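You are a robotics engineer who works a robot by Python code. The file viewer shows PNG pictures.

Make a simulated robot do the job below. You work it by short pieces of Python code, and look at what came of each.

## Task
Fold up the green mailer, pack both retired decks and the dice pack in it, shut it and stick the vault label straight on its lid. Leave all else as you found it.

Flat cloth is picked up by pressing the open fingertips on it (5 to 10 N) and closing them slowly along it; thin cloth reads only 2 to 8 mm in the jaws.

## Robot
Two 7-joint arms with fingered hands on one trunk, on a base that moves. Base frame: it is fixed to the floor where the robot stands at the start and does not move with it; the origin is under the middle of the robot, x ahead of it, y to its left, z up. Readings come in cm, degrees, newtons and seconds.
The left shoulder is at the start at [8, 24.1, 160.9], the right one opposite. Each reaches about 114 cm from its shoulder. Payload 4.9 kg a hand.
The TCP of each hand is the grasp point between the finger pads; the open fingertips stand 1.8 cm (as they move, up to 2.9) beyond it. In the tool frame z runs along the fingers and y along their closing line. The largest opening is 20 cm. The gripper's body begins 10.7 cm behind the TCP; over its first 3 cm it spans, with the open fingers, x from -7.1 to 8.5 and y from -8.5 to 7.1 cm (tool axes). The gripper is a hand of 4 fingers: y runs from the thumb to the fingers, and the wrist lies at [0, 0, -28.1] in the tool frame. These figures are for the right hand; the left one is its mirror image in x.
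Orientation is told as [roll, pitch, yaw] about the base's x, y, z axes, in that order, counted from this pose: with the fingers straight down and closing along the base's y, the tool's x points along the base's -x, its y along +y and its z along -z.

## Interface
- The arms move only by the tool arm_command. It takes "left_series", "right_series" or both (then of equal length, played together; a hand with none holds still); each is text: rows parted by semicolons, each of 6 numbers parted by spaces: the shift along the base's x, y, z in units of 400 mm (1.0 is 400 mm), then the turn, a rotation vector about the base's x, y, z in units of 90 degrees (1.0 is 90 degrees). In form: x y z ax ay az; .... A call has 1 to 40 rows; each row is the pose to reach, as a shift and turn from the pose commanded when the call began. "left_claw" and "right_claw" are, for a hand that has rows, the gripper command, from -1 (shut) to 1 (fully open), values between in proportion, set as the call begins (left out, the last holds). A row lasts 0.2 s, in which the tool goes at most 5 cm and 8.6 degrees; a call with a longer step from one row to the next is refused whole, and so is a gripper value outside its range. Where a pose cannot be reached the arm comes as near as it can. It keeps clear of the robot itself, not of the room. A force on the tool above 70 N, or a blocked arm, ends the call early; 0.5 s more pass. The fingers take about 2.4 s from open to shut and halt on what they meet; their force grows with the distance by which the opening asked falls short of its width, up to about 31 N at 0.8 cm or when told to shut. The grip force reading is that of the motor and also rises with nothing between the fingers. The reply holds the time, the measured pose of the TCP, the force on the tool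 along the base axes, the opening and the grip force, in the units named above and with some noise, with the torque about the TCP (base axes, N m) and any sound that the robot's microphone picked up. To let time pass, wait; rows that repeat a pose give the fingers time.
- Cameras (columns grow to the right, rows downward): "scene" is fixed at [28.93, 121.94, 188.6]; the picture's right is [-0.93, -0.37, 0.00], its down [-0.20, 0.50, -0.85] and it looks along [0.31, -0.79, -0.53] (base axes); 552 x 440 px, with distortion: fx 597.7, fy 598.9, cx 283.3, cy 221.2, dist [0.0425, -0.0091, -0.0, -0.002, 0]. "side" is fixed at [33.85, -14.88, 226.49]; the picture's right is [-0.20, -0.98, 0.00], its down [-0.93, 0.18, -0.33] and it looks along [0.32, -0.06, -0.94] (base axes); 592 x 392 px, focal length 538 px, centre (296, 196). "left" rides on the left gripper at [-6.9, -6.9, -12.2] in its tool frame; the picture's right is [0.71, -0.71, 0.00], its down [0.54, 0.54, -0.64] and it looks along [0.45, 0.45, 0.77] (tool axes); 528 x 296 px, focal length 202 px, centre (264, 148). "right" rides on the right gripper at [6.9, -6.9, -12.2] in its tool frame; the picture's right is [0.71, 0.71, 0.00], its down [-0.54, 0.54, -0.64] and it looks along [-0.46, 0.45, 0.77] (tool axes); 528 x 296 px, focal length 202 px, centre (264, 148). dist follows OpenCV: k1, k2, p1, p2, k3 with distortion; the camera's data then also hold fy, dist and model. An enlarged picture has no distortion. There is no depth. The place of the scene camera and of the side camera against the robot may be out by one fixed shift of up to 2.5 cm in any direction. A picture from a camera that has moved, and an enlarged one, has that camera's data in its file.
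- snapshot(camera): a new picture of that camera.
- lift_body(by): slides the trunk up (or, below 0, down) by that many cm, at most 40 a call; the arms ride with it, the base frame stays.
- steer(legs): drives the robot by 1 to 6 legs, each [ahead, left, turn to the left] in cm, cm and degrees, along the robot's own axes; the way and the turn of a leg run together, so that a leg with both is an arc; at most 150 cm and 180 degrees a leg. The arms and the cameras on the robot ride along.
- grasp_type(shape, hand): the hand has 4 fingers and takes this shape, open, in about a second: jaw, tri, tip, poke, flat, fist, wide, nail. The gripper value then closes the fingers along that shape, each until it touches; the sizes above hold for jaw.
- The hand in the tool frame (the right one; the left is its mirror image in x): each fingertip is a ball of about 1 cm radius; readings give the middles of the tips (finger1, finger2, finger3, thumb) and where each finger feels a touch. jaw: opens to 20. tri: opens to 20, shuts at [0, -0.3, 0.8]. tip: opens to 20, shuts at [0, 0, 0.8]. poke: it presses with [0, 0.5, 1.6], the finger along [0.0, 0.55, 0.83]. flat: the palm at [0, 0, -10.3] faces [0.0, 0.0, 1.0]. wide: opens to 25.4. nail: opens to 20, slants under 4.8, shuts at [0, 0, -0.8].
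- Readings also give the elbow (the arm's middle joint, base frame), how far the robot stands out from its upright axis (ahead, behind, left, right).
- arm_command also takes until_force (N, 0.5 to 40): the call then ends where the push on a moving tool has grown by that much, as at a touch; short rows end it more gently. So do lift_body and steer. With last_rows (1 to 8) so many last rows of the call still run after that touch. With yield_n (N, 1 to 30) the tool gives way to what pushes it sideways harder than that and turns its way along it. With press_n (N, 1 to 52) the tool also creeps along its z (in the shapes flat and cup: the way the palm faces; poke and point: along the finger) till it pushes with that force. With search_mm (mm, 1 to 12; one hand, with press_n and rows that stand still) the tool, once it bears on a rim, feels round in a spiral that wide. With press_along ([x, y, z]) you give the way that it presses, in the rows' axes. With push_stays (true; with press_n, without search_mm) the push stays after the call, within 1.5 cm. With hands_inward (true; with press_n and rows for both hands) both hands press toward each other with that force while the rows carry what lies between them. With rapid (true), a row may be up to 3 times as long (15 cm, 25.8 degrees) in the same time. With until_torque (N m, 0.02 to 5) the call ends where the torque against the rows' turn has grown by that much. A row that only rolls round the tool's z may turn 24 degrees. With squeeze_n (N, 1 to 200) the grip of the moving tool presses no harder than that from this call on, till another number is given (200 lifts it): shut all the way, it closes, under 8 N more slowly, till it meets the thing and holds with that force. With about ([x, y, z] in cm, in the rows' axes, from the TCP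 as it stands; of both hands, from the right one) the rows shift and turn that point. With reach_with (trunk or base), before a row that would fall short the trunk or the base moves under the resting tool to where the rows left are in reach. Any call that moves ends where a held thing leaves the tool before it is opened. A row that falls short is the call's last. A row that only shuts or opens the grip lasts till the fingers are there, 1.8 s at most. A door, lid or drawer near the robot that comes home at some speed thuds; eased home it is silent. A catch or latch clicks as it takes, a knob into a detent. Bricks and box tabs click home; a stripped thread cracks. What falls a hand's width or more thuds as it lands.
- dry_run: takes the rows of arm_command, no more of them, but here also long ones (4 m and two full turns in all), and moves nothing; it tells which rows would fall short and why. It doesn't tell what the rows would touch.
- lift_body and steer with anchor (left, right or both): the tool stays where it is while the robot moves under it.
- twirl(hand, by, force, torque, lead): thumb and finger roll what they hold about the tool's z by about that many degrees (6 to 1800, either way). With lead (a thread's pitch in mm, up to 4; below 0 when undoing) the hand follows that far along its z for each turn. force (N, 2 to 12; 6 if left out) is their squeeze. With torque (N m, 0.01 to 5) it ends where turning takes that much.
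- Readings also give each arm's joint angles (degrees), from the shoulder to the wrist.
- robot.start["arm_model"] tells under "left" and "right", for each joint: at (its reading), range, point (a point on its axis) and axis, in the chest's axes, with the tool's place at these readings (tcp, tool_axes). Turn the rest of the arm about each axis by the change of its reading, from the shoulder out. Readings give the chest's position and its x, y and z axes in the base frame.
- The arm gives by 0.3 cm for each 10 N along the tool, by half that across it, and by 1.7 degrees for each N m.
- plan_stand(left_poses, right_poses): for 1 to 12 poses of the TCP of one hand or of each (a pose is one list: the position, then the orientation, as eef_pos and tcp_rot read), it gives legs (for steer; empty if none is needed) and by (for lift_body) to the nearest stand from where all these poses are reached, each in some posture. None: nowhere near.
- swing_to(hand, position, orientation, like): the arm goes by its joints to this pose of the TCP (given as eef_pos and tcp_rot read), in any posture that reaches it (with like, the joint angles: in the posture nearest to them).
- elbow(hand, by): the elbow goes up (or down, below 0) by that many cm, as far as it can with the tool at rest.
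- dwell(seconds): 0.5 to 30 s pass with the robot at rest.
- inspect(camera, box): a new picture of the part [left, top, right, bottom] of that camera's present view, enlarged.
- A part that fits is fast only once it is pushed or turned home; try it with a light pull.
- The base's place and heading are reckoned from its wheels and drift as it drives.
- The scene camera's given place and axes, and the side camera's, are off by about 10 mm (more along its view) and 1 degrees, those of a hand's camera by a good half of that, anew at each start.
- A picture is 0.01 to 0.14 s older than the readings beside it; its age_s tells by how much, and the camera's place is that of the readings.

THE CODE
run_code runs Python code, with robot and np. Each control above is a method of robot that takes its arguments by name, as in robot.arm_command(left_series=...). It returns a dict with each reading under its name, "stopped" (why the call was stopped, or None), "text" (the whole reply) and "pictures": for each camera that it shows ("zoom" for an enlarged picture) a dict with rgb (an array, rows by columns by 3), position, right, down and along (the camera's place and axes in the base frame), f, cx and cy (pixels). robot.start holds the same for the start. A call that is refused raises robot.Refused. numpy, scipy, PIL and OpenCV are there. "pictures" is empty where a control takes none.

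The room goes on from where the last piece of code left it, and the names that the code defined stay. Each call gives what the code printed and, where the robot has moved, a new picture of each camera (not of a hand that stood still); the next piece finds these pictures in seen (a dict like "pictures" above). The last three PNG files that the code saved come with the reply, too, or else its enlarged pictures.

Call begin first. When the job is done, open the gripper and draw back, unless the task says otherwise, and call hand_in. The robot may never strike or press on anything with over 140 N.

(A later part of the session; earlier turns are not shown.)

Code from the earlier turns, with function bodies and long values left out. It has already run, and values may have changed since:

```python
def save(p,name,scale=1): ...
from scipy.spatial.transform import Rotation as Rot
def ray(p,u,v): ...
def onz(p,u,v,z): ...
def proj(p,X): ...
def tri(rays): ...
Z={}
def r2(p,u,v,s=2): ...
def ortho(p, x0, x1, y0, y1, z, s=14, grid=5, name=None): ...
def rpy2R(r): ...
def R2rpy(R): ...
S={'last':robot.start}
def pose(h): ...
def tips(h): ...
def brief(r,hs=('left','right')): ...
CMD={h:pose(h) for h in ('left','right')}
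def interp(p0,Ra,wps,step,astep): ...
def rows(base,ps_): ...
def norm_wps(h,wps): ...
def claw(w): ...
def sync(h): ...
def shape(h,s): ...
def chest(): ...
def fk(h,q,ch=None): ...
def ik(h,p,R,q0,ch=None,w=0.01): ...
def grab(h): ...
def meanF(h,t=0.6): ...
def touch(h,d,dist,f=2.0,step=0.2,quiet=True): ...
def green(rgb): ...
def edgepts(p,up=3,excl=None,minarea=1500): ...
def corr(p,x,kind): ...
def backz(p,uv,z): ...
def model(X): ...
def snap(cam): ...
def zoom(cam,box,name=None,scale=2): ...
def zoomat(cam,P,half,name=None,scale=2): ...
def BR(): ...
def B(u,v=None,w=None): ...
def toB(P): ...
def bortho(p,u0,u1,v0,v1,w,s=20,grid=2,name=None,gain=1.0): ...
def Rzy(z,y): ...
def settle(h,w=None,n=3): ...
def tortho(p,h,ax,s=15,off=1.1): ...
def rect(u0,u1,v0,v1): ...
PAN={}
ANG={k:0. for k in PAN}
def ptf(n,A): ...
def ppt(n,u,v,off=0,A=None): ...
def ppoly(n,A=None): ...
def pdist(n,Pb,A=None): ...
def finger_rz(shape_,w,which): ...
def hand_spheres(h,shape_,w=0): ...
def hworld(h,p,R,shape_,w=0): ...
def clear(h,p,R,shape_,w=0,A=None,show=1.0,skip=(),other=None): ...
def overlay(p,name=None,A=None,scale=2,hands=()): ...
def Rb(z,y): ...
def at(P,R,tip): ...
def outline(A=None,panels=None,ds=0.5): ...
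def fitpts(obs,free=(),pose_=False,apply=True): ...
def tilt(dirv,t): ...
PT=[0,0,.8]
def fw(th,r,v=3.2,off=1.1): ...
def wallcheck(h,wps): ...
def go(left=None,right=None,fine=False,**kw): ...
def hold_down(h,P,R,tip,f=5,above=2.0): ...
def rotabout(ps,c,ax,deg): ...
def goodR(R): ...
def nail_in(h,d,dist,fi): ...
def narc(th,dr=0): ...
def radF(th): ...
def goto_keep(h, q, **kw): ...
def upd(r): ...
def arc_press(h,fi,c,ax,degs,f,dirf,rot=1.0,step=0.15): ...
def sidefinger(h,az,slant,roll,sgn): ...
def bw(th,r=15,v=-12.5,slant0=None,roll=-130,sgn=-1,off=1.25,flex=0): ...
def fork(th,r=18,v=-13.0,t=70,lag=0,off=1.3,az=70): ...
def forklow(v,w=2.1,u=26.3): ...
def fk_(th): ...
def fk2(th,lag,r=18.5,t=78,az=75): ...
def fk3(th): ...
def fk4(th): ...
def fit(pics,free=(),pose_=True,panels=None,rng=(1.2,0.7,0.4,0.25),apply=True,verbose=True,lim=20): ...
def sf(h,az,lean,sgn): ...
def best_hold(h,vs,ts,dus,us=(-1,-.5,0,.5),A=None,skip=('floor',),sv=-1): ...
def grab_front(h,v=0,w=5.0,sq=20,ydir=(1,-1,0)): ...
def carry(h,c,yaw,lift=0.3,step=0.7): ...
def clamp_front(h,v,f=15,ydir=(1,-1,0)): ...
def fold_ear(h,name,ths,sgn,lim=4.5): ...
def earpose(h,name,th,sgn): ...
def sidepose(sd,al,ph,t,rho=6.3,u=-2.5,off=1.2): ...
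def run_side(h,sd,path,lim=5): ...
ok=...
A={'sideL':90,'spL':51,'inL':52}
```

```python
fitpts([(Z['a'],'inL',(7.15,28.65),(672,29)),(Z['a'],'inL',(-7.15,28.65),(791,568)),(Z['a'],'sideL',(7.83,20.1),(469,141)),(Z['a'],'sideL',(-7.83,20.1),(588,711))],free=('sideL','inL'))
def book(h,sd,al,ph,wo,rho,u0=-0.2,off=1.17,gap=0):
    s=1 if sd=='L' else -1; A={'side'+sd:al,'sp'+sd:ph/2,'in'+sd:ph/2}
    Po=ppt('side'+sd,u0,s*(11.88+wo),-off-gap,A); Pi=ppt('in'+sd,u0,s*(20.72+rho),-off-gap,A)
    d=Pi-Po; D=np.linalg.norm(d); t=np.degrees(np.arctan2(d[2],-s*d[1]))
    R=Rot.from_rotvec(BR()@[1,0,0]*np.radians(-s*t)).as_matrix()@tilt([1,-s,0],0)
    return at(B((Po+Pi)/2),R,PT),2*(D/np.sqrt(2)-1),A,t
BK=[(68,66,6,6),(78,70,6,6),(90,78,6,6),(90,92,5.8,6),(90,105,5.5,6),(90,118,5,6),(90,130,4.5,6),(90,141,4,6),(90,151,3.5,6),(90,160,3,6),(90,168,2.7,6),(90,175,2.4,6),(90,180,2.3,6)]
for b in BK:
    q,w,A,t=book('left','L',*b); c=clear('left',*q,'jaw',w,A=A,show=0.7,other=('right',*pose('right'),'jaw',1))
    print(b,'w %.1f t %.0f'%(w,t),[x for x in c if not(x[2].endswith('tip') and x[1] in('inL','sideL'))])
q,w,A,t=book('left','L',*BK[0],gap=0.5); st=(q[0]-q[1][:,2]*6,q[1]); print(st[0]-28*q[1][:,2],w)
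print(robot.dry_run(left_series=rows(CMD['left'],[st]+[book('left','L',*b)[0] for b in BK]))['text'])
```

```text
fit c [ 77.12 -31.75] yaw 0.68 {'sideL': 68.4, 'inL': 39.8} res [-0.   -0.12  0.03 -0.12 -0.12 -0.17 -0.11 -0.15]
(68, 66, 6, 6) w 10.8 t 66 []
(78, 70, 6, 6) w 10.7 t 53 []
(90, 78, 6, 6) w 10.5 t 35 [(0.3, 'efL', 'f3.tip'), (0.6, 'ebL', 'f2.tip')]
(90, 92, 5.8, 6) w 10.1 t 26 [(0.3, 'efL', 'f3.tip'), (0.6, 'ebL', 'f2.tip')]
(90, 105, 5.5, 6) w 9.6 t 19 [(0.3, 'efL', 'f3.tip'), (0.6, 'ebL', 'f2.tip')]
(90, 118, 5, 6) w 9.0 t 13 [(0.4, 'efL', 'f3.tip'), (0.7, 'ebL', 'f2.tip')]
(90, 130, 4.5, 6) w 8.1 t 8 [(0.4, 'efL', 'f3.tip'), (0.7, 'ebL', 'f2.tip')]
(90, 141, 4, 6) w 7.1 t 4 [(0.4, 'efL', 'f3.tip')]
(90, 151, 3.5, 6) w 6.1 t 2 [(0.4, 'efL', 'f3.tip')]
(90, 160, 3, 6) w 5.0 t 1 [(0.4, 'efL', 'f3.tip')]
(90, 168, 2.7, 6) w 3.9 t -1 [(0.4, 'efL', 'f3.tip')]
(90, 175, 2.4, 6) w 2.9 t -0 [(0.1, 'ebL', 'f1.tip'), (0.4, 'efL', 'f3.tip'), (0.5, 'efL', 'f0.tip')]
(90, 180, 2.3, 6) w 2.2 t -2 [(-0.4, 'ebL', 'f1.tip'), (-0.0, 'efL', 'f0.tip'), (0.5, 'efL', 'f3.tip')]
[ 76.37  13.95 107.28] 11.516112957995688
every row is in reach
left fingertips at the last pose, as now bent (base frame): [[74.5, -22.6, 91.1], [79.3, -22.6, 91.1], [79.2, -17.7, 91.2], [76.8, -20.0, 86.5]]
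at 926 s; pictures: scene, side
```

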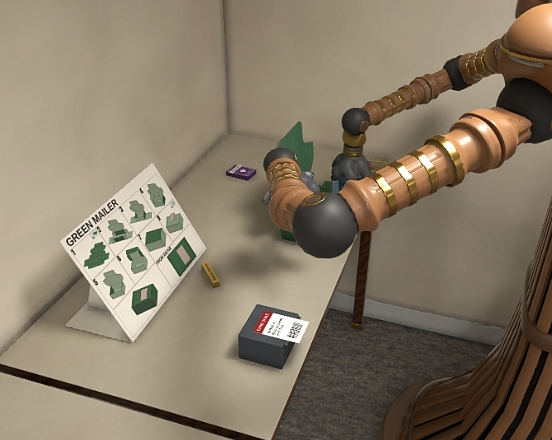

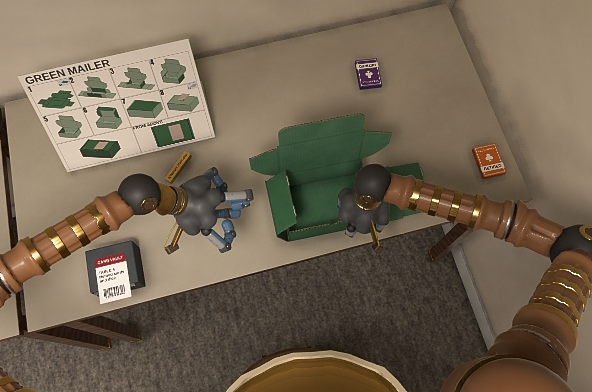

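```python
go(left=[(st[0]+[0,2,8],st[1])],quiet=True); shape('left','jaw'); settle('left',w)
go(left=[st],quiet=True,fine=True); r=go(left=[q],step=0.6,until_force=4); print(toB(tips('left')))
def run_book(h,sd,seq,lim=9,sq=8,**k):
    for b in seq:
        q,w,A,t=book(h,sd,*b,**k)
        r=go(**{h:[q],h[0]+'w':max(w,0)},step=0.5,astep=3,until_force=lim,squeeze_n=sq,quiet=True,hold=1)
        extra=[l for l in r['text'].split('\n') if 'sound' in l or 'click' in l or 'heard' in l]
        F=BR().T@meanF(h,0.6); t_=S['last'].get(h+'_touch'); print(b,'w %.1f/%.1f'%(w,S['last'][h+'_gripper_width']),'gf',S['last'][h+'_finger_force'],F,t_ and [int(bool(x)) for x in t_],extra)
        if r.get('stopped') or np.linalg.norm(F)>lim: return False
    return True
ok=run_book('left','L',[(68,66,6,6),(73,68,6,6),(78,70,6,6),(84,74,6,6)]+BK[2:7])
A={'sideL':90,'spL':65,'inL':65}
overlay(zoom('left',[130,20,400,230]),'a',A=A,hands=('left',)); overlay(zoomat('side',B(-2,10,7),14),'b',A=A);
```

```text
L [ 76.86 -17.14  93.56] [  58.3  -40.1 -158. ] F [0.2, 1.1, 0.8] w 11.5 gf 0.1 el [ 46.  35. 116.]
    right_still pressing with: 18 | right_touch: [[0.47, -0.06, 0.73], [0.02, 0.56, 0.63], [-0.65, 0.05, 0.69], [-0.13, -0.55, 0.6]] | left joints allow a turn about the tool's z of: [140.0, -240.0]
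[[-4.81 11.89 13.55]
 [ 4.68 11.96 13.59]
 [ 4.61 15.65  4.94]
 [-4.82 15.85  4.91]]
(68, 66, 6, 6) w 10.8/10.8 gf 0.1 [-0.   -0.12 -0.3 ] None []
(73, 68, 6, 6) w 10.7/10.8 gf 0.1 [-0.02  0.39  0.09] None []
(78, 70, 6, 6) w 10.7/10.8 gf 0.0 [-0.18  0.59 -0.03] [0, 1, 0, 0] []
(84, 74, 6, 6) w 10.6/10.6 gf 0.1 [0.17 0.49 0.74] [0, 1, 0, 0] []
(90, 78, 6, 6) w 10.5/10.5 gf 0.1 [-0.23  2.21  0.97] [1, 0, 1, 1] []
(90, 92, 5.8, 6) w 10.1/9.5 gf 0.5 [0.7  4.93 2.77] [0, 1, 1, 1] []
(90, 105, 5.5, 6) w 9.6/9.5 gf 0.1 [0.82 2.78 3.22] [1, 1, 1, 1] []
(90, 118, 5, 6) w 9.0/8.9 gf 1.0 [0.42 4.89 3.68] [0, 1, 1, 1] []
(90, 130, 4.5, 6) w 8.1/8.1 gf 1.2 [0.67 3.46 3.38] [1, 0, 1, 1] []
at 953 s; pictures: scene, left, side, a.png, b.png
```

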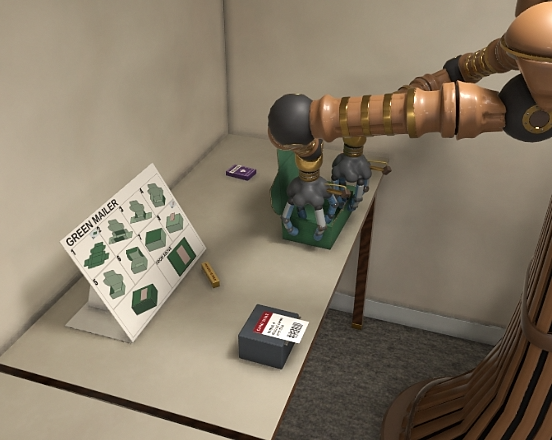

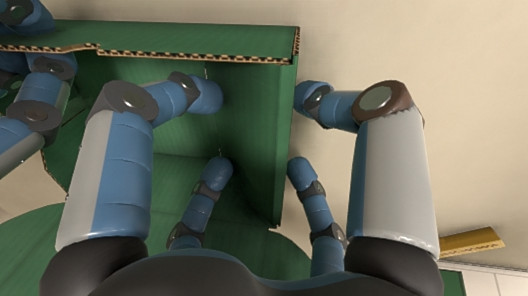

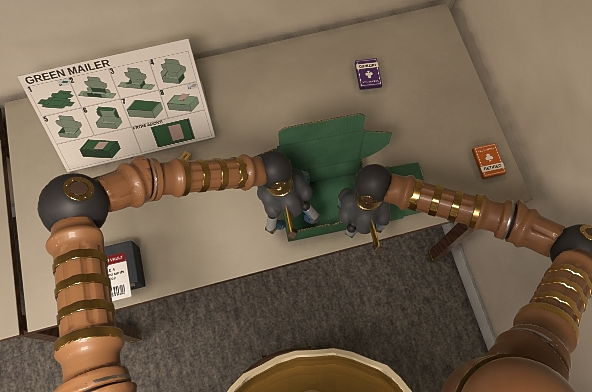

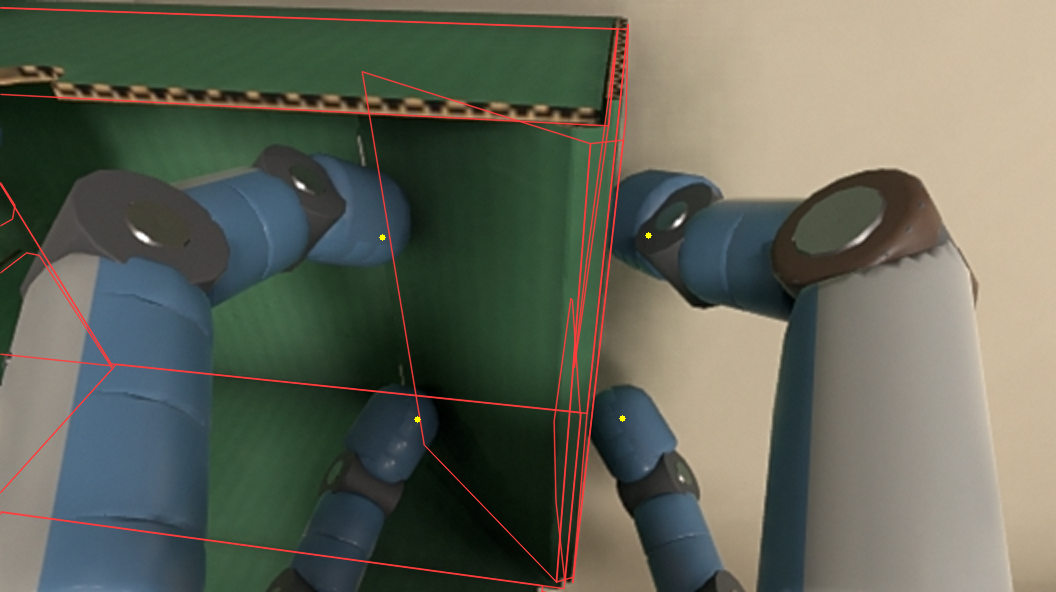

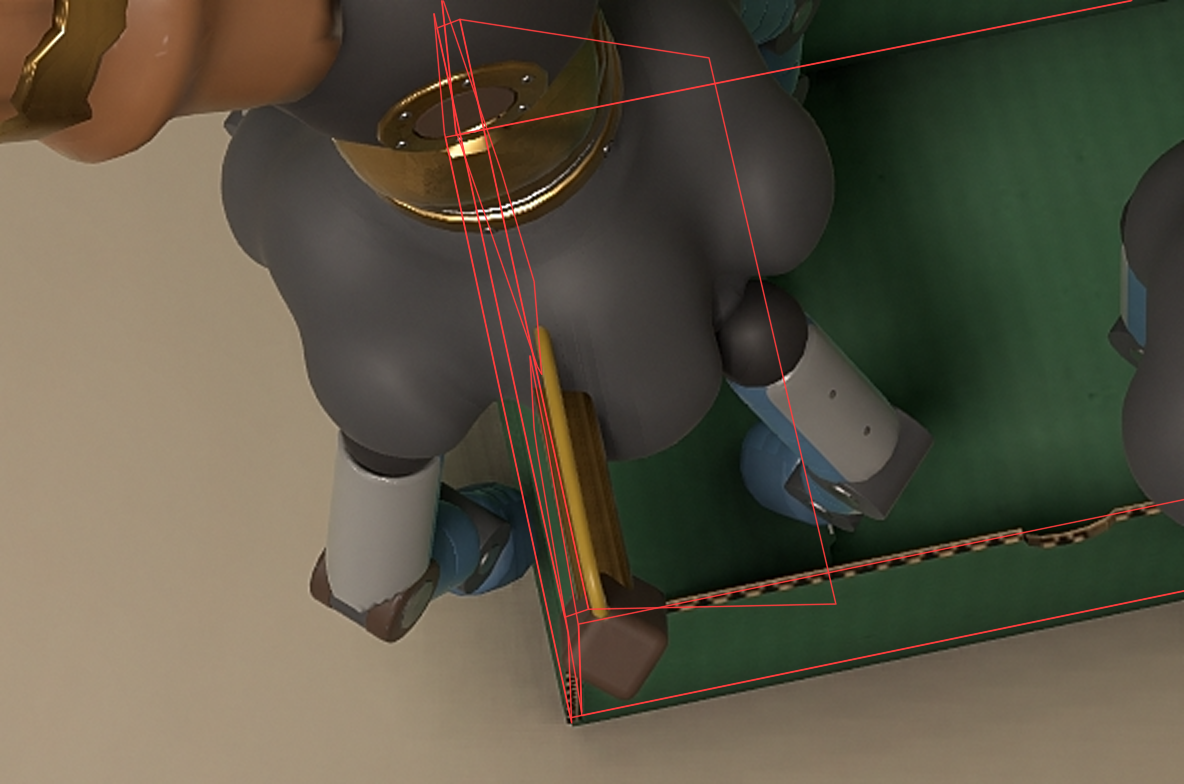

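```python
ok=run_book('left','L',[(90,141,4,6),(90,151,3.5,6),(90,160,3,6),(90,168,2.7,6)],lim=12)
overlay(zoom('left',[180,20,360,200]),'a',A={'sideL':90,'spL':84,'inL':84})
if ok: ok=run_book('left','L',[(90,175,2.4,6),(90,180,2.3,6)],lim=14,sq=14)
print(S['last']['text'])
overlay(zoom('left',[180,20,360,200]),'b',A={'sideL':90,'spL':90,'inL':90});
```

```text
(90, 141, 4, 6) w 7.1/7.1 gf 1.1 [-0.06  4.51  3.08] [1, 1, 1, 1] []
(90, 151, 3.5, 6) w 6.1/6.0 gf 1.2 [0.02 5.79 2.85] [1, 0, 1, 1] []
(90, 160, 3, 6) w 5.0/5.0 gf 4.3 [-0.38  6.29  2.69] [1, 1, 1, 1] []
(90, 168, 2.7, 6) w 3.9/4.2 gf 8.0 [-0.35  5.24  2.41] [1, 1, 1, 1] []
(90, 175, 2.4, 6) w 2.9/3.2 gf 13.3 [-0.7   5.95  2.76] [1, 1, 1, 1] []
(90, 180, 2.3, 6) w 2.2/3.2 gf 13.6 [-1.69  2.68  6.61] [1, 1, 1, 1] []
t: 963.2
left_eef_pos: [76.8, -20.39, 87.24]
left_tcp_rot: [-1.3, 1.0, -134.4]
left_ft_force: [-2.3, 2.6, 7.4]
left_mean force: [-1.72, 2.66, 6.61]
left_torque: [0.0, 0.02, -0.02]
left_gripper_width: 3.23
left_finger_force: 13.6
left_shape: jaw
left_fingertips: [[-1.54, -0.23, 0.39], [-0.12, 1.41, 0.24], [1.7, -0.3, 0.32], [0.02, -1.93, 0.51]]
left_touch: [[-1.15, -0.65, 0.33], [0.52, 0.9, 0.26], [1.06, 0.23, 0.33], [-0.45, -1.42, 0.44]]
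left_joint angles: [6.6, 82.8, -124.2, 85.2, 84.3, -57.0, 38.3]
left_elbow: [67.98, 11.9, 139.35]
right_eef_pos: [69.63, -38.41, 89.92]
right_tcp_rot: [0.1, -0.3, -44.0]
right_ft_force: [-0.5, 0.0, 17.7]
right_mean force: [-0.05, 0.1, 17.29]
right_still pressing with: 18
right_torque: [-0.04, -0.02, -0.09]
right_gripper_width: 0.81
right_finger_force: 30.5
right_shape: jaw
right_fingertips: [[0.92, -0.15, 0.57], [-0.1, 1.08, 0.52], [-1.13, 0.15, 0.72], [0.03, -1.13, 0.55]]
right_touch: [[0.55, -0.02, 0.62], [0.03, 0.56, 0.58], [-0.56, 0.09, 0.66], [-0.07, -0.61, 0.56]]
right_joint angles: [63.0, 63.7, -112.5, 114.3, 56.2, -82.3, 12.9]
right_elbow: [45.2, -71.58, 125.98]
trunk travel left (down, up): [-48.8, 35.2]
robot x, y, heading: [15.69, -13.86, 0.2]
stands out: [68.3, 30.0, 34.0, 66.0]
chest position: [16.36, -14.04, 147.1]
chest axes: [[1.0, -0.0002, -0.003], [0.0002, 1.0, 0.0008], [0.003, -0.0008, 1.0]]
at 963 s; pictures: scene, left, side, a.png, b.png
```

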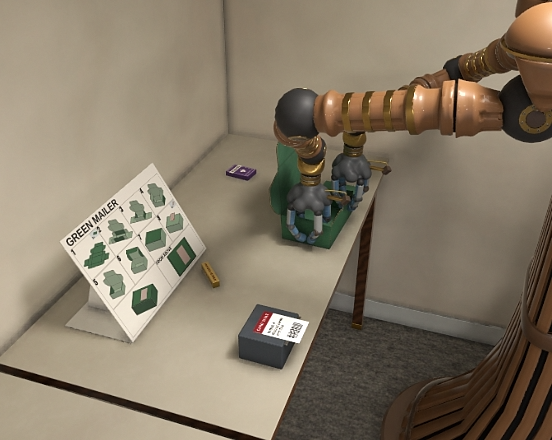

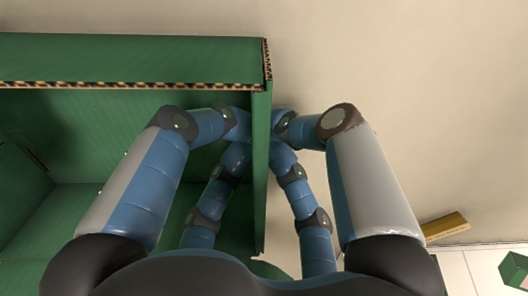

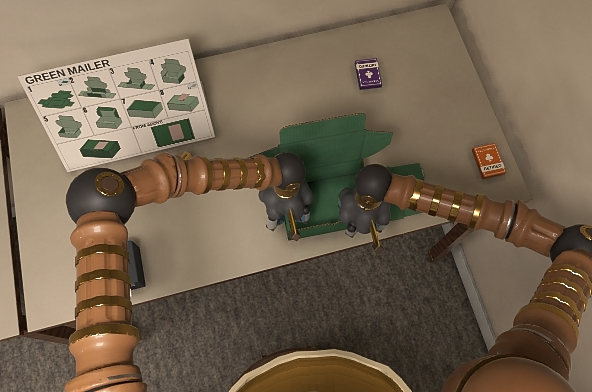

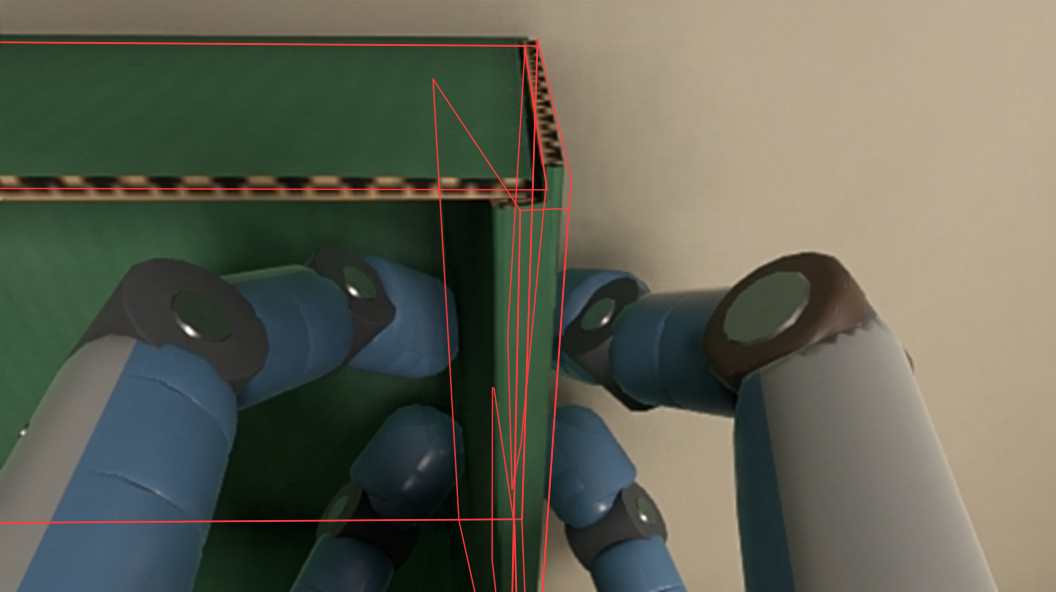

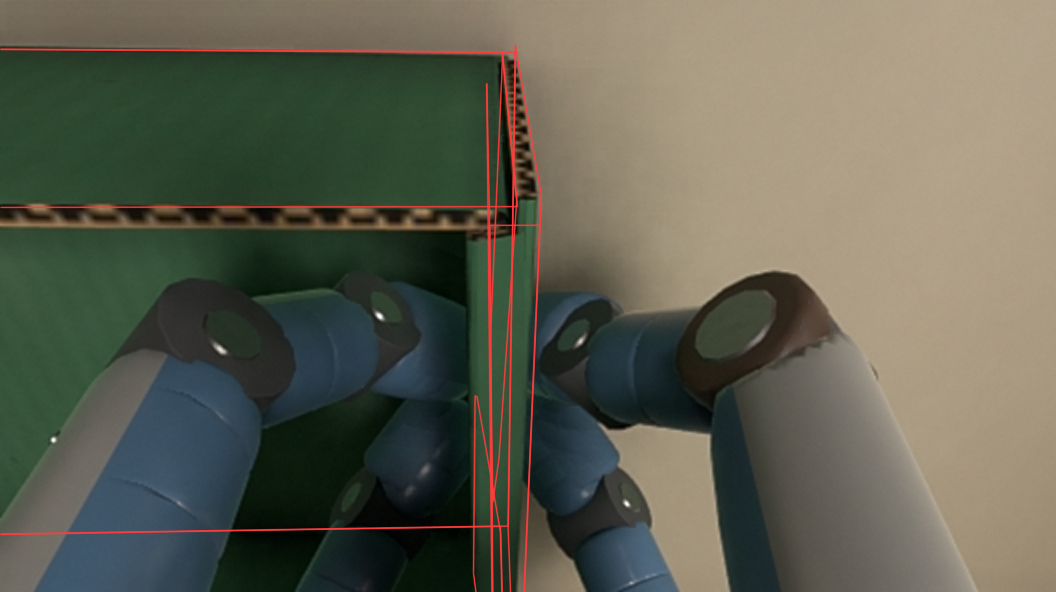

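```python
def sounds(r): return [l for l in r['text'].split('\n') if not l.startswith(('t:','left_','right_','trunk','robot x','stands','chest','left joints','right joints'))]
r=go(left=[(None,None)],lw=0,squeeze_n=25,hold=4); print(sounds(r),r.keys())
r=go(left=[(None,None)],lw=5.5,hold=4); print(sounds(r))
zoom('right',[330,120,528,260],'a'); zoom('left',[180,20,360,200],'b');
```

```text
L [ 76.79 -20.38  87.13] [  -1.2    0.9 -134.5] F [-1.2, 3.6, 3.6] w 3.25 gf 24.4 el [ 68.  12. 139.]
    left_mean force: [-1.3, 3.06, 5.23] | left_touch: [[-1.06, -0.59, 0.66], [0.37, 0.85, 0.55], [1.02, 0.25, 0.18], [-0.44, -1.4, 0.35]] | right_mean force: [-0.33, -0.21, 17.15] | right_still pressing with: 18 | right_touch: [[0.46, 0.01, 0.54], [0.02, 0.64, 0.58], [-0.57, -0.01, 0.67], [-0.14, -0.62, 0.59]] | left joints allow a turn about the tool's z of: [210.0, -170.0]
[] dict_keys(['stopped', 'text', 't', 'left_eef_pos', 'left_tcp_rot', 'left_ft_force', 'left_mean force', 'left_torque', 'left_gripper_width', 'left_finger_force', 'left_shape', 'left_fingertips', 'left_touch', 'left_joint angles', 'left_elbow', 'right_eef_pos', 'right_tcp_rot', 'right_ft_force', 'right_mean force', 'right_still pressing with', 'right_torque', 'right_gripper_width', 'right_finger_force', 'right_shape', 'right_fingertips', 'right_touch', 'right_joint angles', 'right_elbow', "left joints allow a turn about the tool's z of", 'trunk travel left (down, up)', 'robot x, y, heading', 'stands out', 'chest position', 'chest axes', 'pictures'])
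L [ 76.78 -20.43  87.16] [  -1.3    1.  -134.3] F [-0.4, -0.5, -0.5] w 5.37 gf 0.0 el [ 68.  12. 139.]
    left_mean force: [-0.43, 0.0, 0.17] | left_touch: [[-3.13, -0.57, 1.1], -, -, -] | right_mean force: [-0.67, 0.2, 17.23] | right_still pressing with: 18 | right_touch: [[0.49, 0.11, 0.63], [0.06, 0.57, 0.54], [-0.57, 0.01, 0.58], [-0.09, -0.61, 0.59]] | left joints allow a turn about the tool's z of: [210.0, -170.0]
[]
at 967 s; pictures: scene, left, side, a.png, b.png
```

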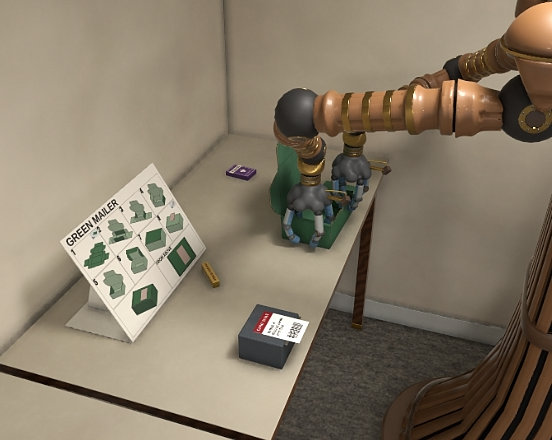

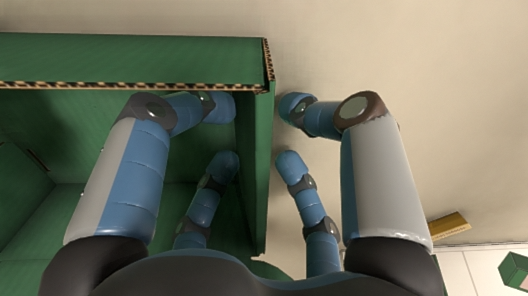

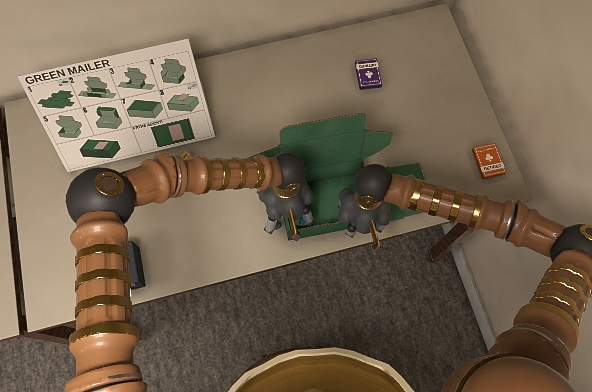

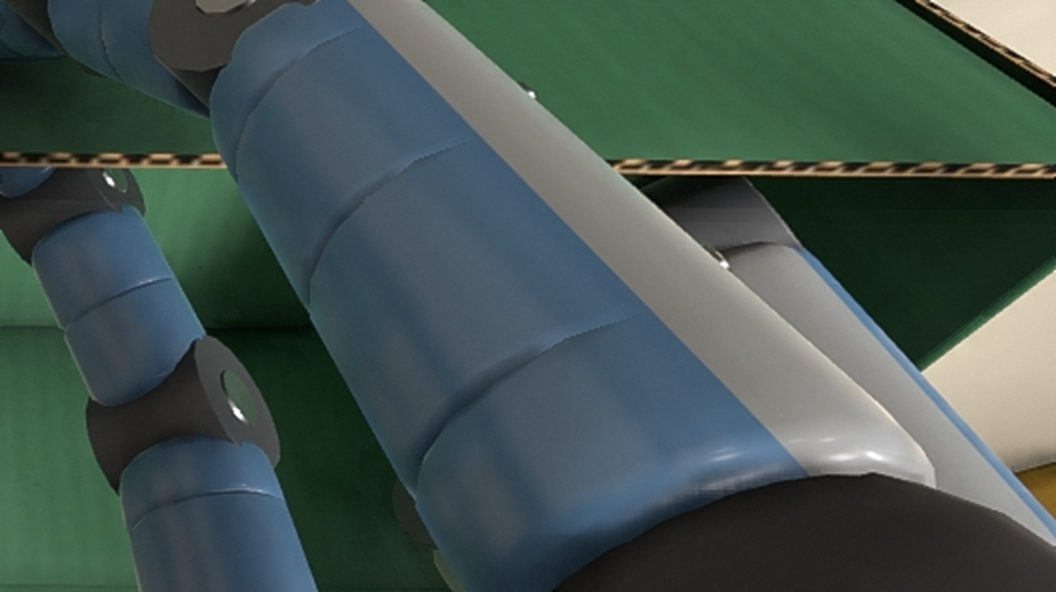

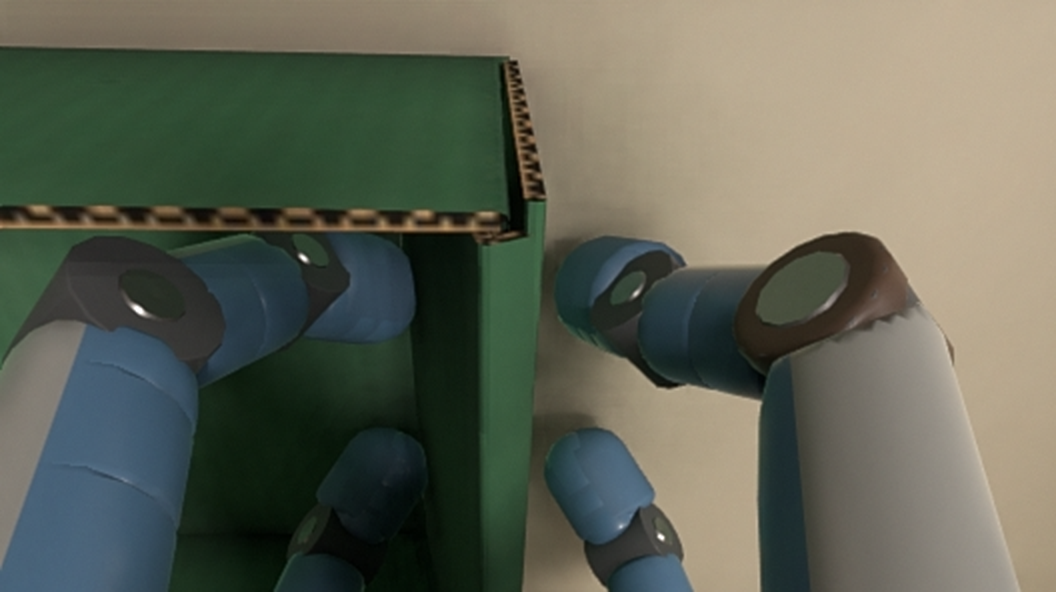

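```python
import inspect as _insp
print(BK)
print(ANG)
print(PAN)
zoomat('side',B(0,10,4),60,'a')
zoomat('scene',B(0,10,4),60,'b')
```

```text
[(68, 66, 6, 6), (78, 70, 6, 6), (90, 78, 6, 6), (90, 92, 5.8, 6), (90, 105, 5.5, 6), (90, 118, 5, 6), (90, 130, 4.5, 6), (90, 141, 4, 6), (90, 151, 3.5, 6), (90, 160, 3, 6), (90, 168, 2.7, 6), (90, 175, 2.4, 6), (90, 180, 2.3, 6)]
{'floor': 0.0, 'front': 90.29281256994304, 'back': 85.0318436053357, 'lid': -0.05760126106348475, 'tuck': 0.0, 'efL': 92.5, 'ebL': 96, 'flapL': 0.0, 'sideL': 68.36714683013305, 'spL': 25, 'inL': 39.76549674214061, 'efR': 91, 'ebR': 95, 'flapR': 3, 'sideR': 0.0, 'spR': 0.0, 'inR': 0.0}
{'floor': (None, (0, 0), (0, 0, 1), [(-7.7, -11.88), (-7.7, 11.88), (7.7, 11.88), (7.7, -11.88)]), 'front': ('floor', (-7.7, 0), (0, 1, 0), [(-15.85, -11.6), (-15.85, 11.6), (-7.7, 11.6), (-7.7, -11.6)]), 'back': ('floor', (7.7, 0), (0, -1, 0), [(7.7, -11.6), (7.7, 11.6), (15.9, 11.6), (15.9, -11.6)]), 'lid': ('back', (15.9, 0), (0, -1, 0), [(15.9, -10.83), (15.9, 10.83), (30.95, 10.83), (30.95, -10.83)]), 'tuck': ('lid', (30.95, 0), (0, -1, 0), [(30.95, -10.3), (30.95, 10.3), (36.2, 10.3), (37.8, 9.65), (38.45, 8.1), (38.45, -8.1), (37.8, -9.65), (36.2, -10.3)]), 'efL': ('front', (0, 11.6), (1, 0, 0), [(-8.0, 11.6), (-8.0, 18.4), (-8.4, 18.8), (-14.1, 18.8), (-15.3, 16.4), (-15.65, 11.6)]), 'ebL': ('back', (0, 11.6), (1, 0, 0), [(8.0, 11.6), (8.0, 18.4), (8.4, 18.8), (14.1, 18.8), (15.3, 16.4), (15.65, 11.6)]), 'flapL': ('lid', (0, 10.83), (1, 0, 0), [(16.1, 10.83), (16.3, 12), (16.8, 13.2), (17.6, 14.3), (18.8, 15.5), (20.4, 16.8), (22.4, 18), (27.7, 18), (30.25, 10.83)]), 'sideL': ('floor', (0, 11.88), (1, 0, 0), [(-7.83, 11.88), (-7.83, 20.1), (7.83, 20.1), (7.83, 11.88)]), 'spL': ('sideL', (0, 20.1), (1, 0, 0), [(-7.45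, 20.1), (-7.45, 20.72), (7.45, 20.72), (7.45, 20.1)]), 'inL': ('spL', (0, 20.72), (1, 0, 0), [(-7.45, 20.72), (-7.15, 28.65), (7.15, 28.65), (7.45, 20.72)]), 'efR': ('front', (0, -11.6), (-1, 0, 0), [(-8.0, -11.6), (-8.0, -18.4), (-8.4, -18.8), (-14.1, -18.8), (-15.3, -16.4), (-15.65, -11.6)]), 'ebR': ('back', (0, -11.6), (-1, 0, 0), [(8.0, -11.6), (8.0, -18.4), (8.4, -18.8), (14.1, -18.8), (15.3, -16.4), (15.65, -11.6)]), 'flapR': ('lid', (0, -10.83), (-1, 0, 0), [(16.1, -10.83), (16.3, -12), (16.8, -13.2), (17.6, -14.3), (18.8, -15.5), (20.4, -16.8), (22.4, -18), (27.7, -18), (30.25, -10.83)]), 'sideR': ('floor', (0, -11.88), (-1, 0, 0), [(-7.83, -11.88), (-7.83, -20.1), (7.83, -20.1), (7.83, -11.88)]), 'spR': ('sideR', (0, -20.1), (-1, 0, 0), [(-7.45, -20.1), (-7.45, -20.72), (7.45, -20.72), (7.45, -20.1)]), 'inR': ('spR', (0, -20.72), (-1, 0, 0), [(-7.45, -20.72), (-7.15, -28.65), (7.15, -28.65), (7.45, -20.72)])}
at 967 s; pictures: a.png, b.png
```

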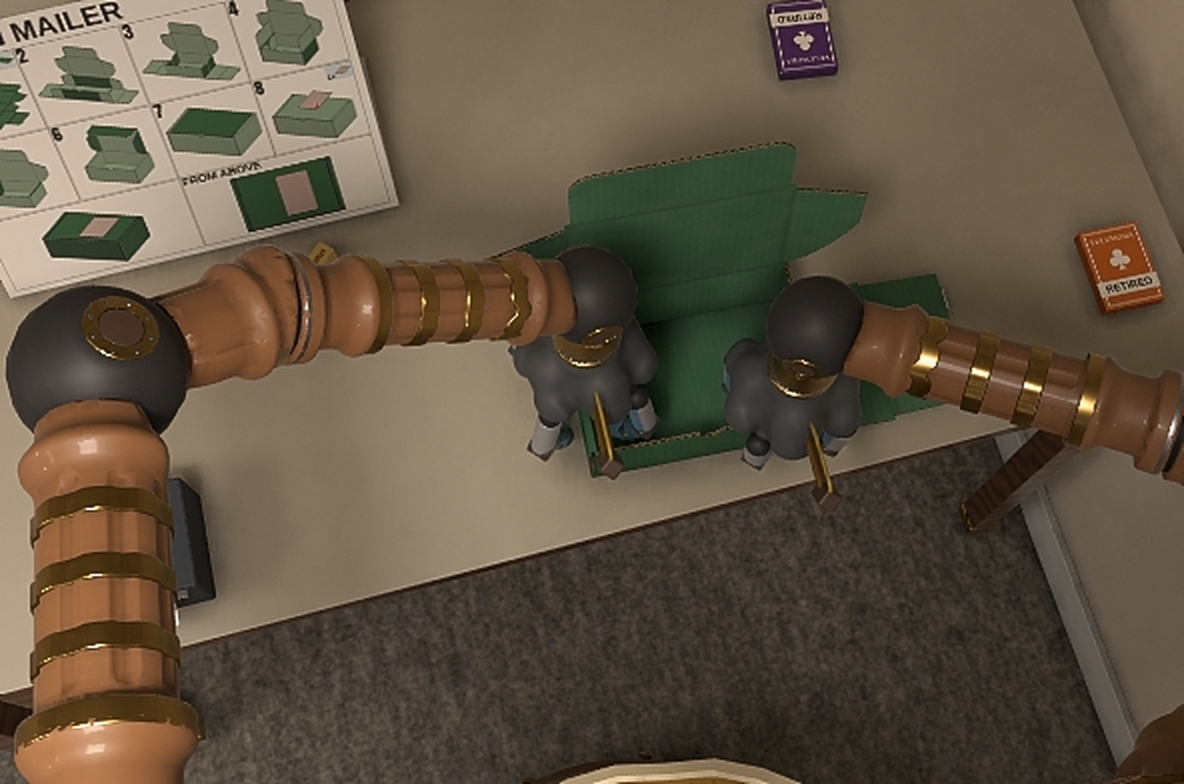

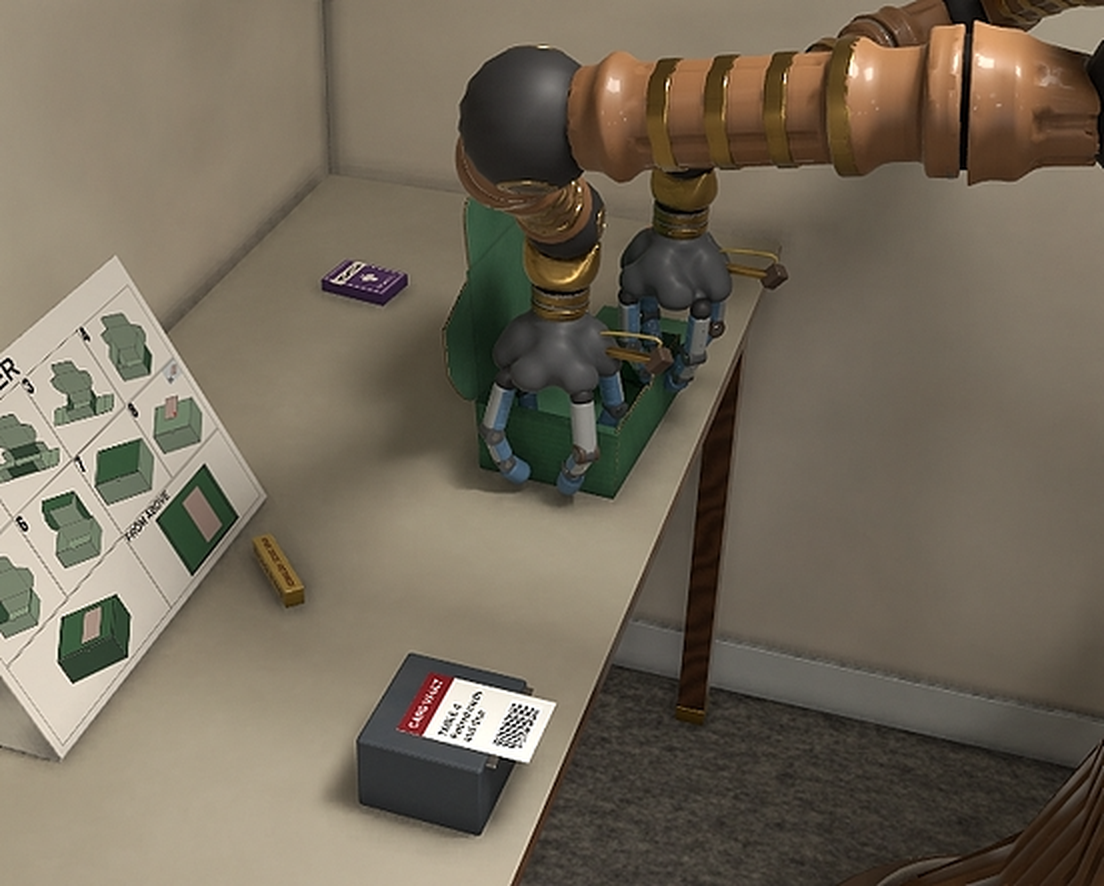

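```python
print(S['last']['text'])
print(toB(tips('left')))
zoomat('right',B(0,10,3),12,'a')
zoomat('left',B(0,11,3),12,'b')
```

```text
t: 967.1
left_eef_pos: [76.78, -20.43, 87.16]
left_tcp_rot: [-1.3, 1.0, -134.3]
left_ft_force: [-0.4, -0.5, -0.5]
left_mean force: [-0.43, 0.0, 0.17]
left_torque: [0.01, 0.0, 0.0]
left_gripper_width: 5.37
left_finger_force: 0.0
left_shape: jaw
left_fingertips: [[-3.76, 0.06, 0.75], [0.03, 3.82, 0.92], [3.68, -0.03, 0.81], [0.09, -3.74, 0.81]]
left_touch: [[-3.13, -0.57, 1.1], -, -, -]
left_joint angles: [6.7, 82.8, -124.2, 85.4, 84.1, -57.0, 38.5]
left_elbow: [67.83, 11.91, 139.11]
right_eef_pos: [69.64, -38.41, 89.92]
right_tcp_rot: [0.1, -0.3, -44.0]
right_ft_force: [-0.3, 0.2, 17.9]
right_mean force: [-0.67, 0.2, 17.23]
right_still pressing with: 18
right_torque: [-0.06, -0.03, -0.09]
right_gripper_width: 0.81
right_finger_force: 30.1
right_shape: jaw
right_fingertips: [[0.92, -0.15, 0.57], [-0.1, 1.08, 0.52], [-1.13, 0.15, 0.72], [0.03, -1.13, 0.55]]
right_touch: [[0.49, 0.11, 0.63], [0.06, 0.57, 0.54], [-0.57, 0.01, 0.58], [-0.09, -0.61, 0.59]]
right_joint angles: [63.0, 63.8, -112.5, 114.4, 56.1, -82.4, 12.9]
right_elbow: [45.2, -71.58, 125.98]
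left joints allow a turn about the tool's z of: [210.0, -170.0]
trunk travel left (down, up): [-48.9, 35.1]
robot x, y, heading: [15.69, -13.85, 0.2]
stands out: [68.3, 30.0, 34.0, 66.0]
chest position: [16.41, -14.05, 147.1]
chest axes: [[1.0, -0.0002, -0.0035], [0.0002, 1.0, 0.0012], [0.0035, -0.0012, 1.0]]
[[-2.82  8.64  2.37]
 [ 2.52  8.67  2.18]
 [ 2.37 13.97  2.45]
 [-2.79 14.05  2.47]]
at 967 s; pictures: a.png, b.png
```

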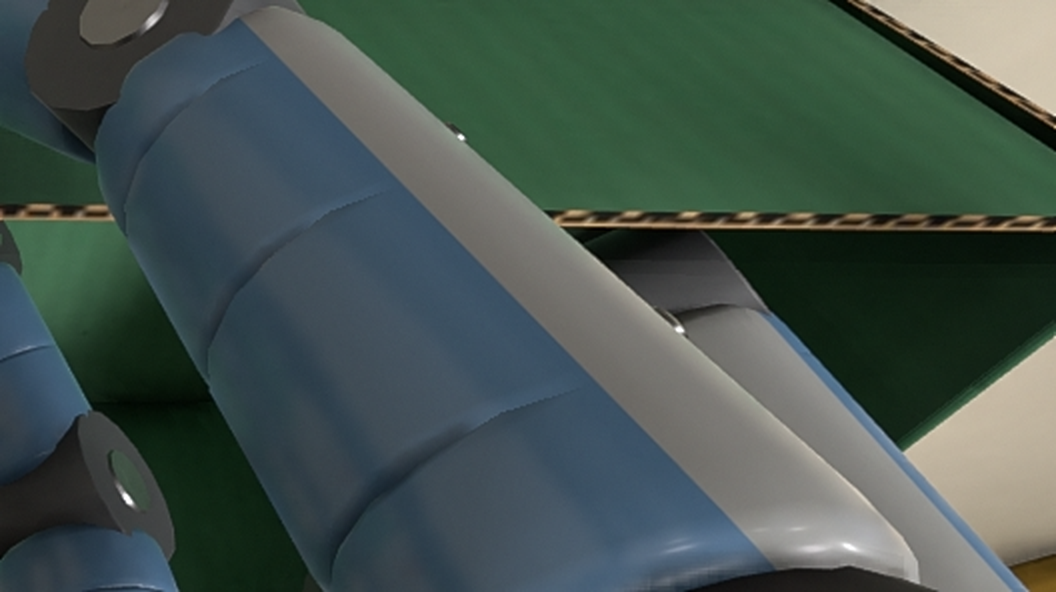

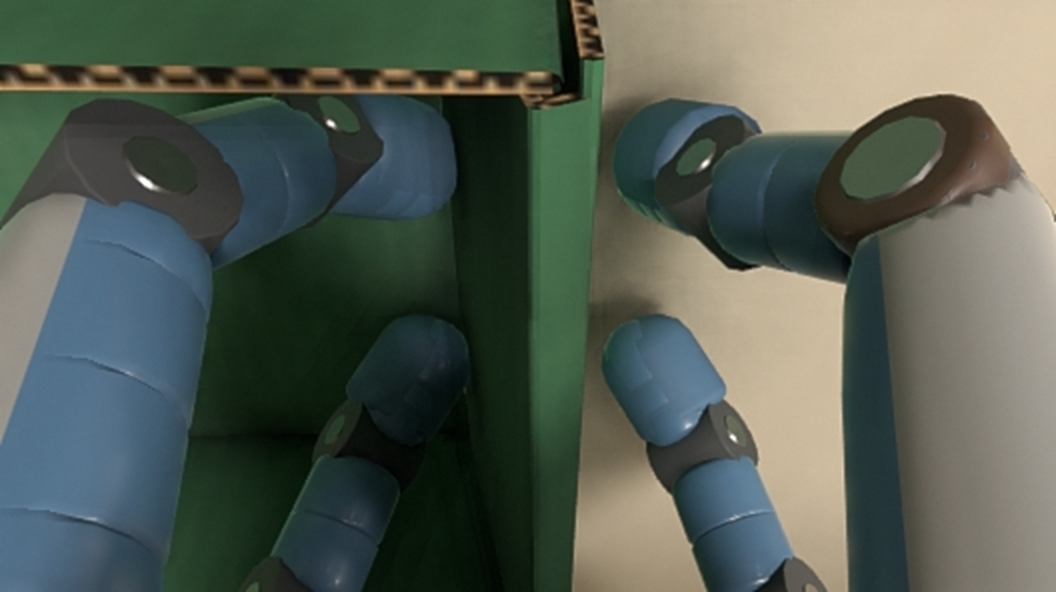

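```python
ANG.update(sideL=90,spL=90,inL=78)
p=zoom('left',[150,30,400,170],'a')
overlay(p,'a',hands=['left'])
p2=snap('left'); overlay(p2,'b',hands=['left'])
p3=zoomat('scene',B(0,12,4),14); overlay(p3,'c',hands=['left'])
print(toB(p2['position']))
```

```text
[-10.93  11.2   16.15]
at 967 s; pictures: a.png, b.png, c.png
```

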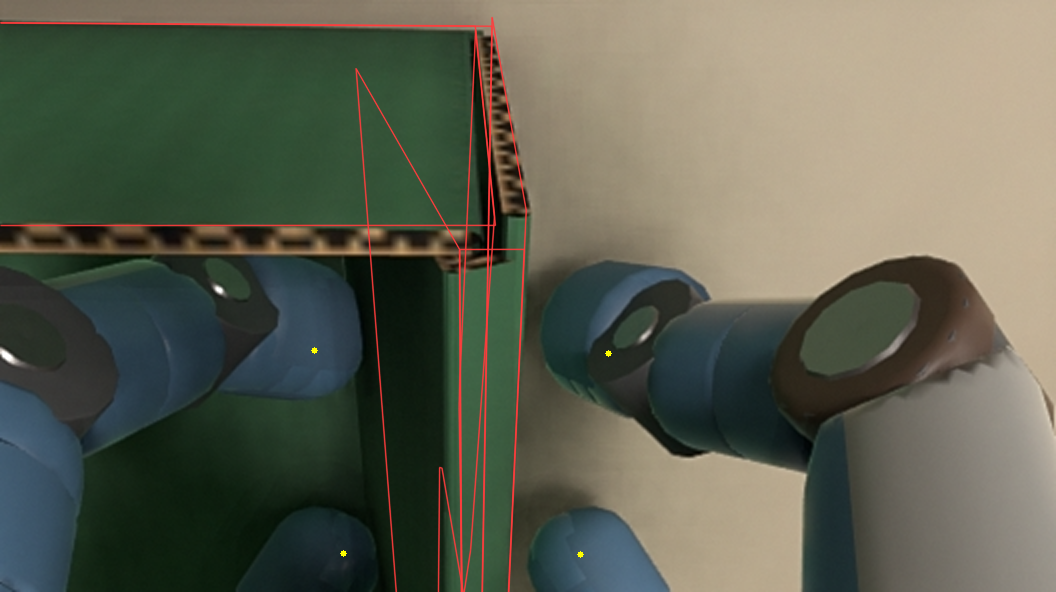

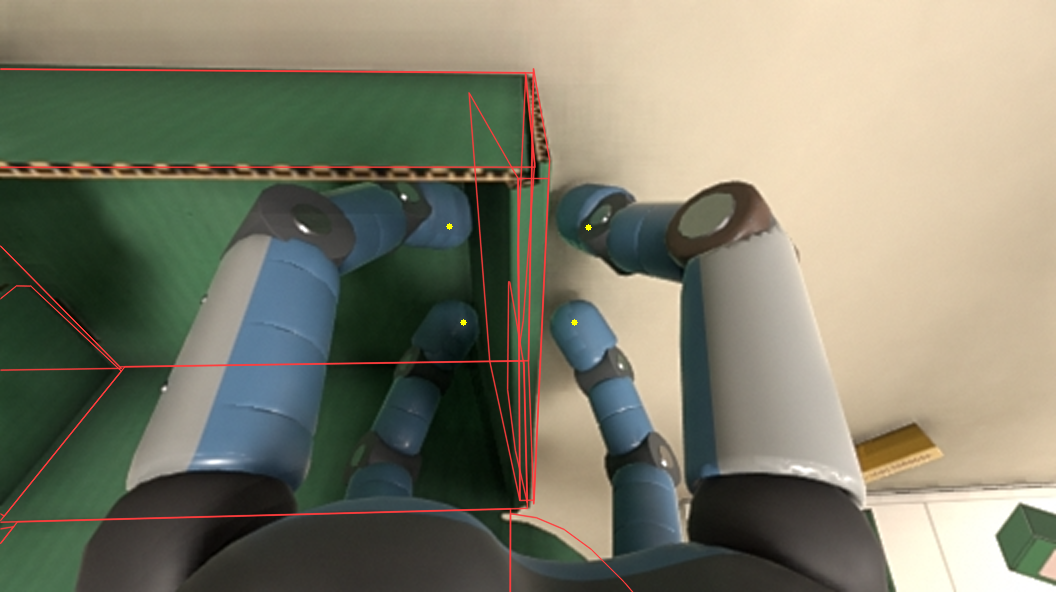

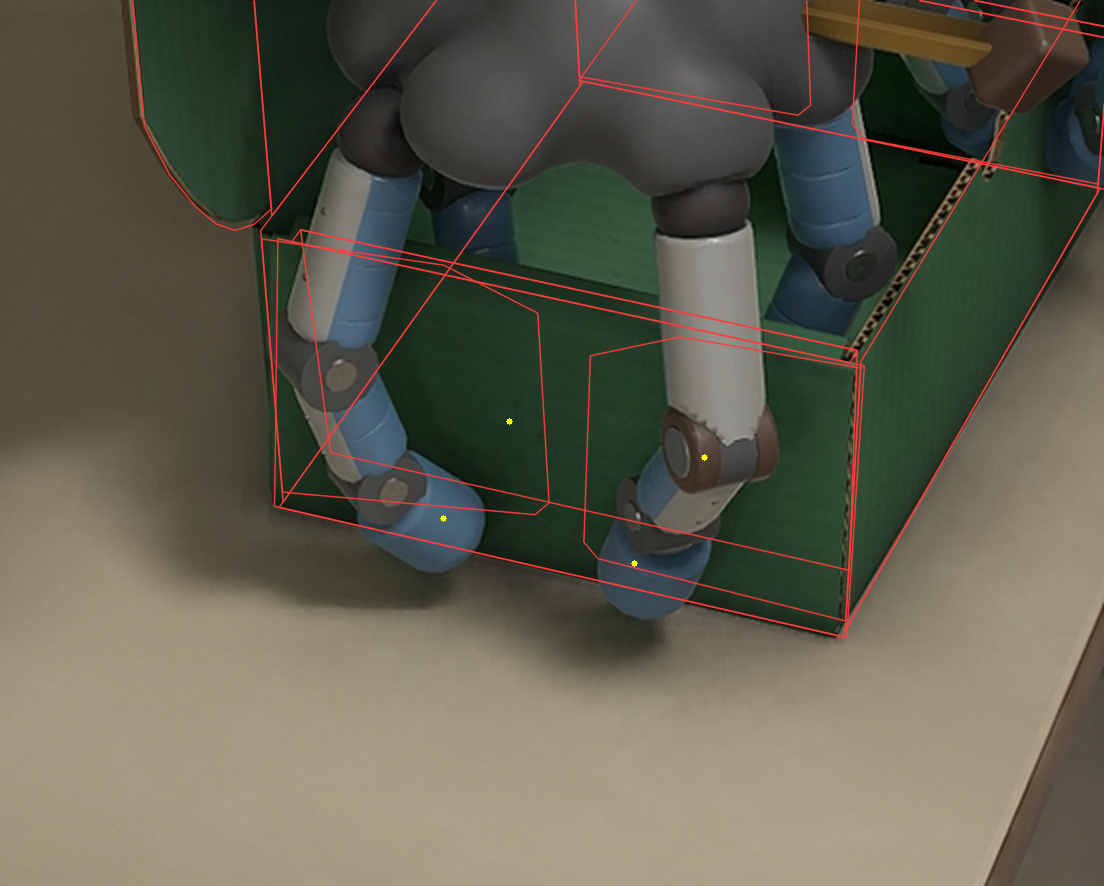

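```python
q,w,A,t=book('left','L',90,180,2.0,6.2)
print(toB(q[0]),w,t)
r=go(left=[q],lw=2.0,step=0.5,until_force=9,squeeze_n=10,hold=3); print(sounds(r))
r=go(left=[(None,None)],lw=0,hold=4,squeeze_n=12); print(sounds(r))
r=settle('left',0); print(sounds(r))
print(toB(tips('left')),meanF('left',0.6),r['left_touch'])
ANG.update(sideL=90,spL=90,inL=90)
p=zoom('left',[200,40,340,119],'a')
overlay(p,'b',hands=['left'])
```

```text
[-0.2  11.58  2.96] 2.1861676985042013 0.38712775415104655
L [ 76.89 -20.13  86.89] [   0.2   -0.3 -134.3] F [0.7, -0.6, -0.1] w 3.64 gf 6.7 el [ 68.  13. 139.]
    left_mean force: [0.7, -1.17, 0.06] | left_touch: [[-1.44, -0.61, 0.19], [0.46, 1.23, 0.33], [1.04, 0.55, 0.28], [-0.72, -1.22, 0.39]] | right_mean force: [-0.7, 0.05, 17.37] | right_still pressing with: 18 | right_touch: [[0.47, 0.04, 0.56], [-0.01, 0.59, 0.64], [-0.61, 0.0, 0.68], [-0.05, -0.56, 0.62]] | left joints allow a turn about the tool's z of: [210.0, -170.0]
[]
L [ 76.88 -20.12  86.92] [   0.3   -0.3 -134.4] F [1.3, -2.1, 1.0] w 2.9 gf 11.3 el [ 68.  13. 139.]
    left_mean force: [1.03, -0.56, 0.3] | left_touch: [[-1.29, -0.51, 0.42], [0.43, 1.12, 0.5], [0.98, 0.52, 0.38], [-0.62, -1.28, 0.51]] | right_mean force: [-0.67, 0.09, 17.45] | right_still pressing with: 18 | right_touch: [[0.5, -0.02, 0.62], [0.01, 0.65, 0.6], [-0.59, -0.01, 0.72], [-0.09, -0.64, 0.6]] | left joints allow a turn about the tool's z of: [210.0, -170.0]
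[]
[]
[[-1.35 10.37  2.57]
 [ 0.9  10.27  2.48]
 [ 0.88 12.77  2.51]
 [-1.31 12.77  2.38]] [ 0.08 -2.69 -0.23] [[-1.37, -0.57, 0.31], [0.43, 1.18, 0.47], [1.09, 0.46, 0.35], [-0.56, -1.07, 0.45]]
at 973 s; pictures: scene, left, side, a.png, b.png
```

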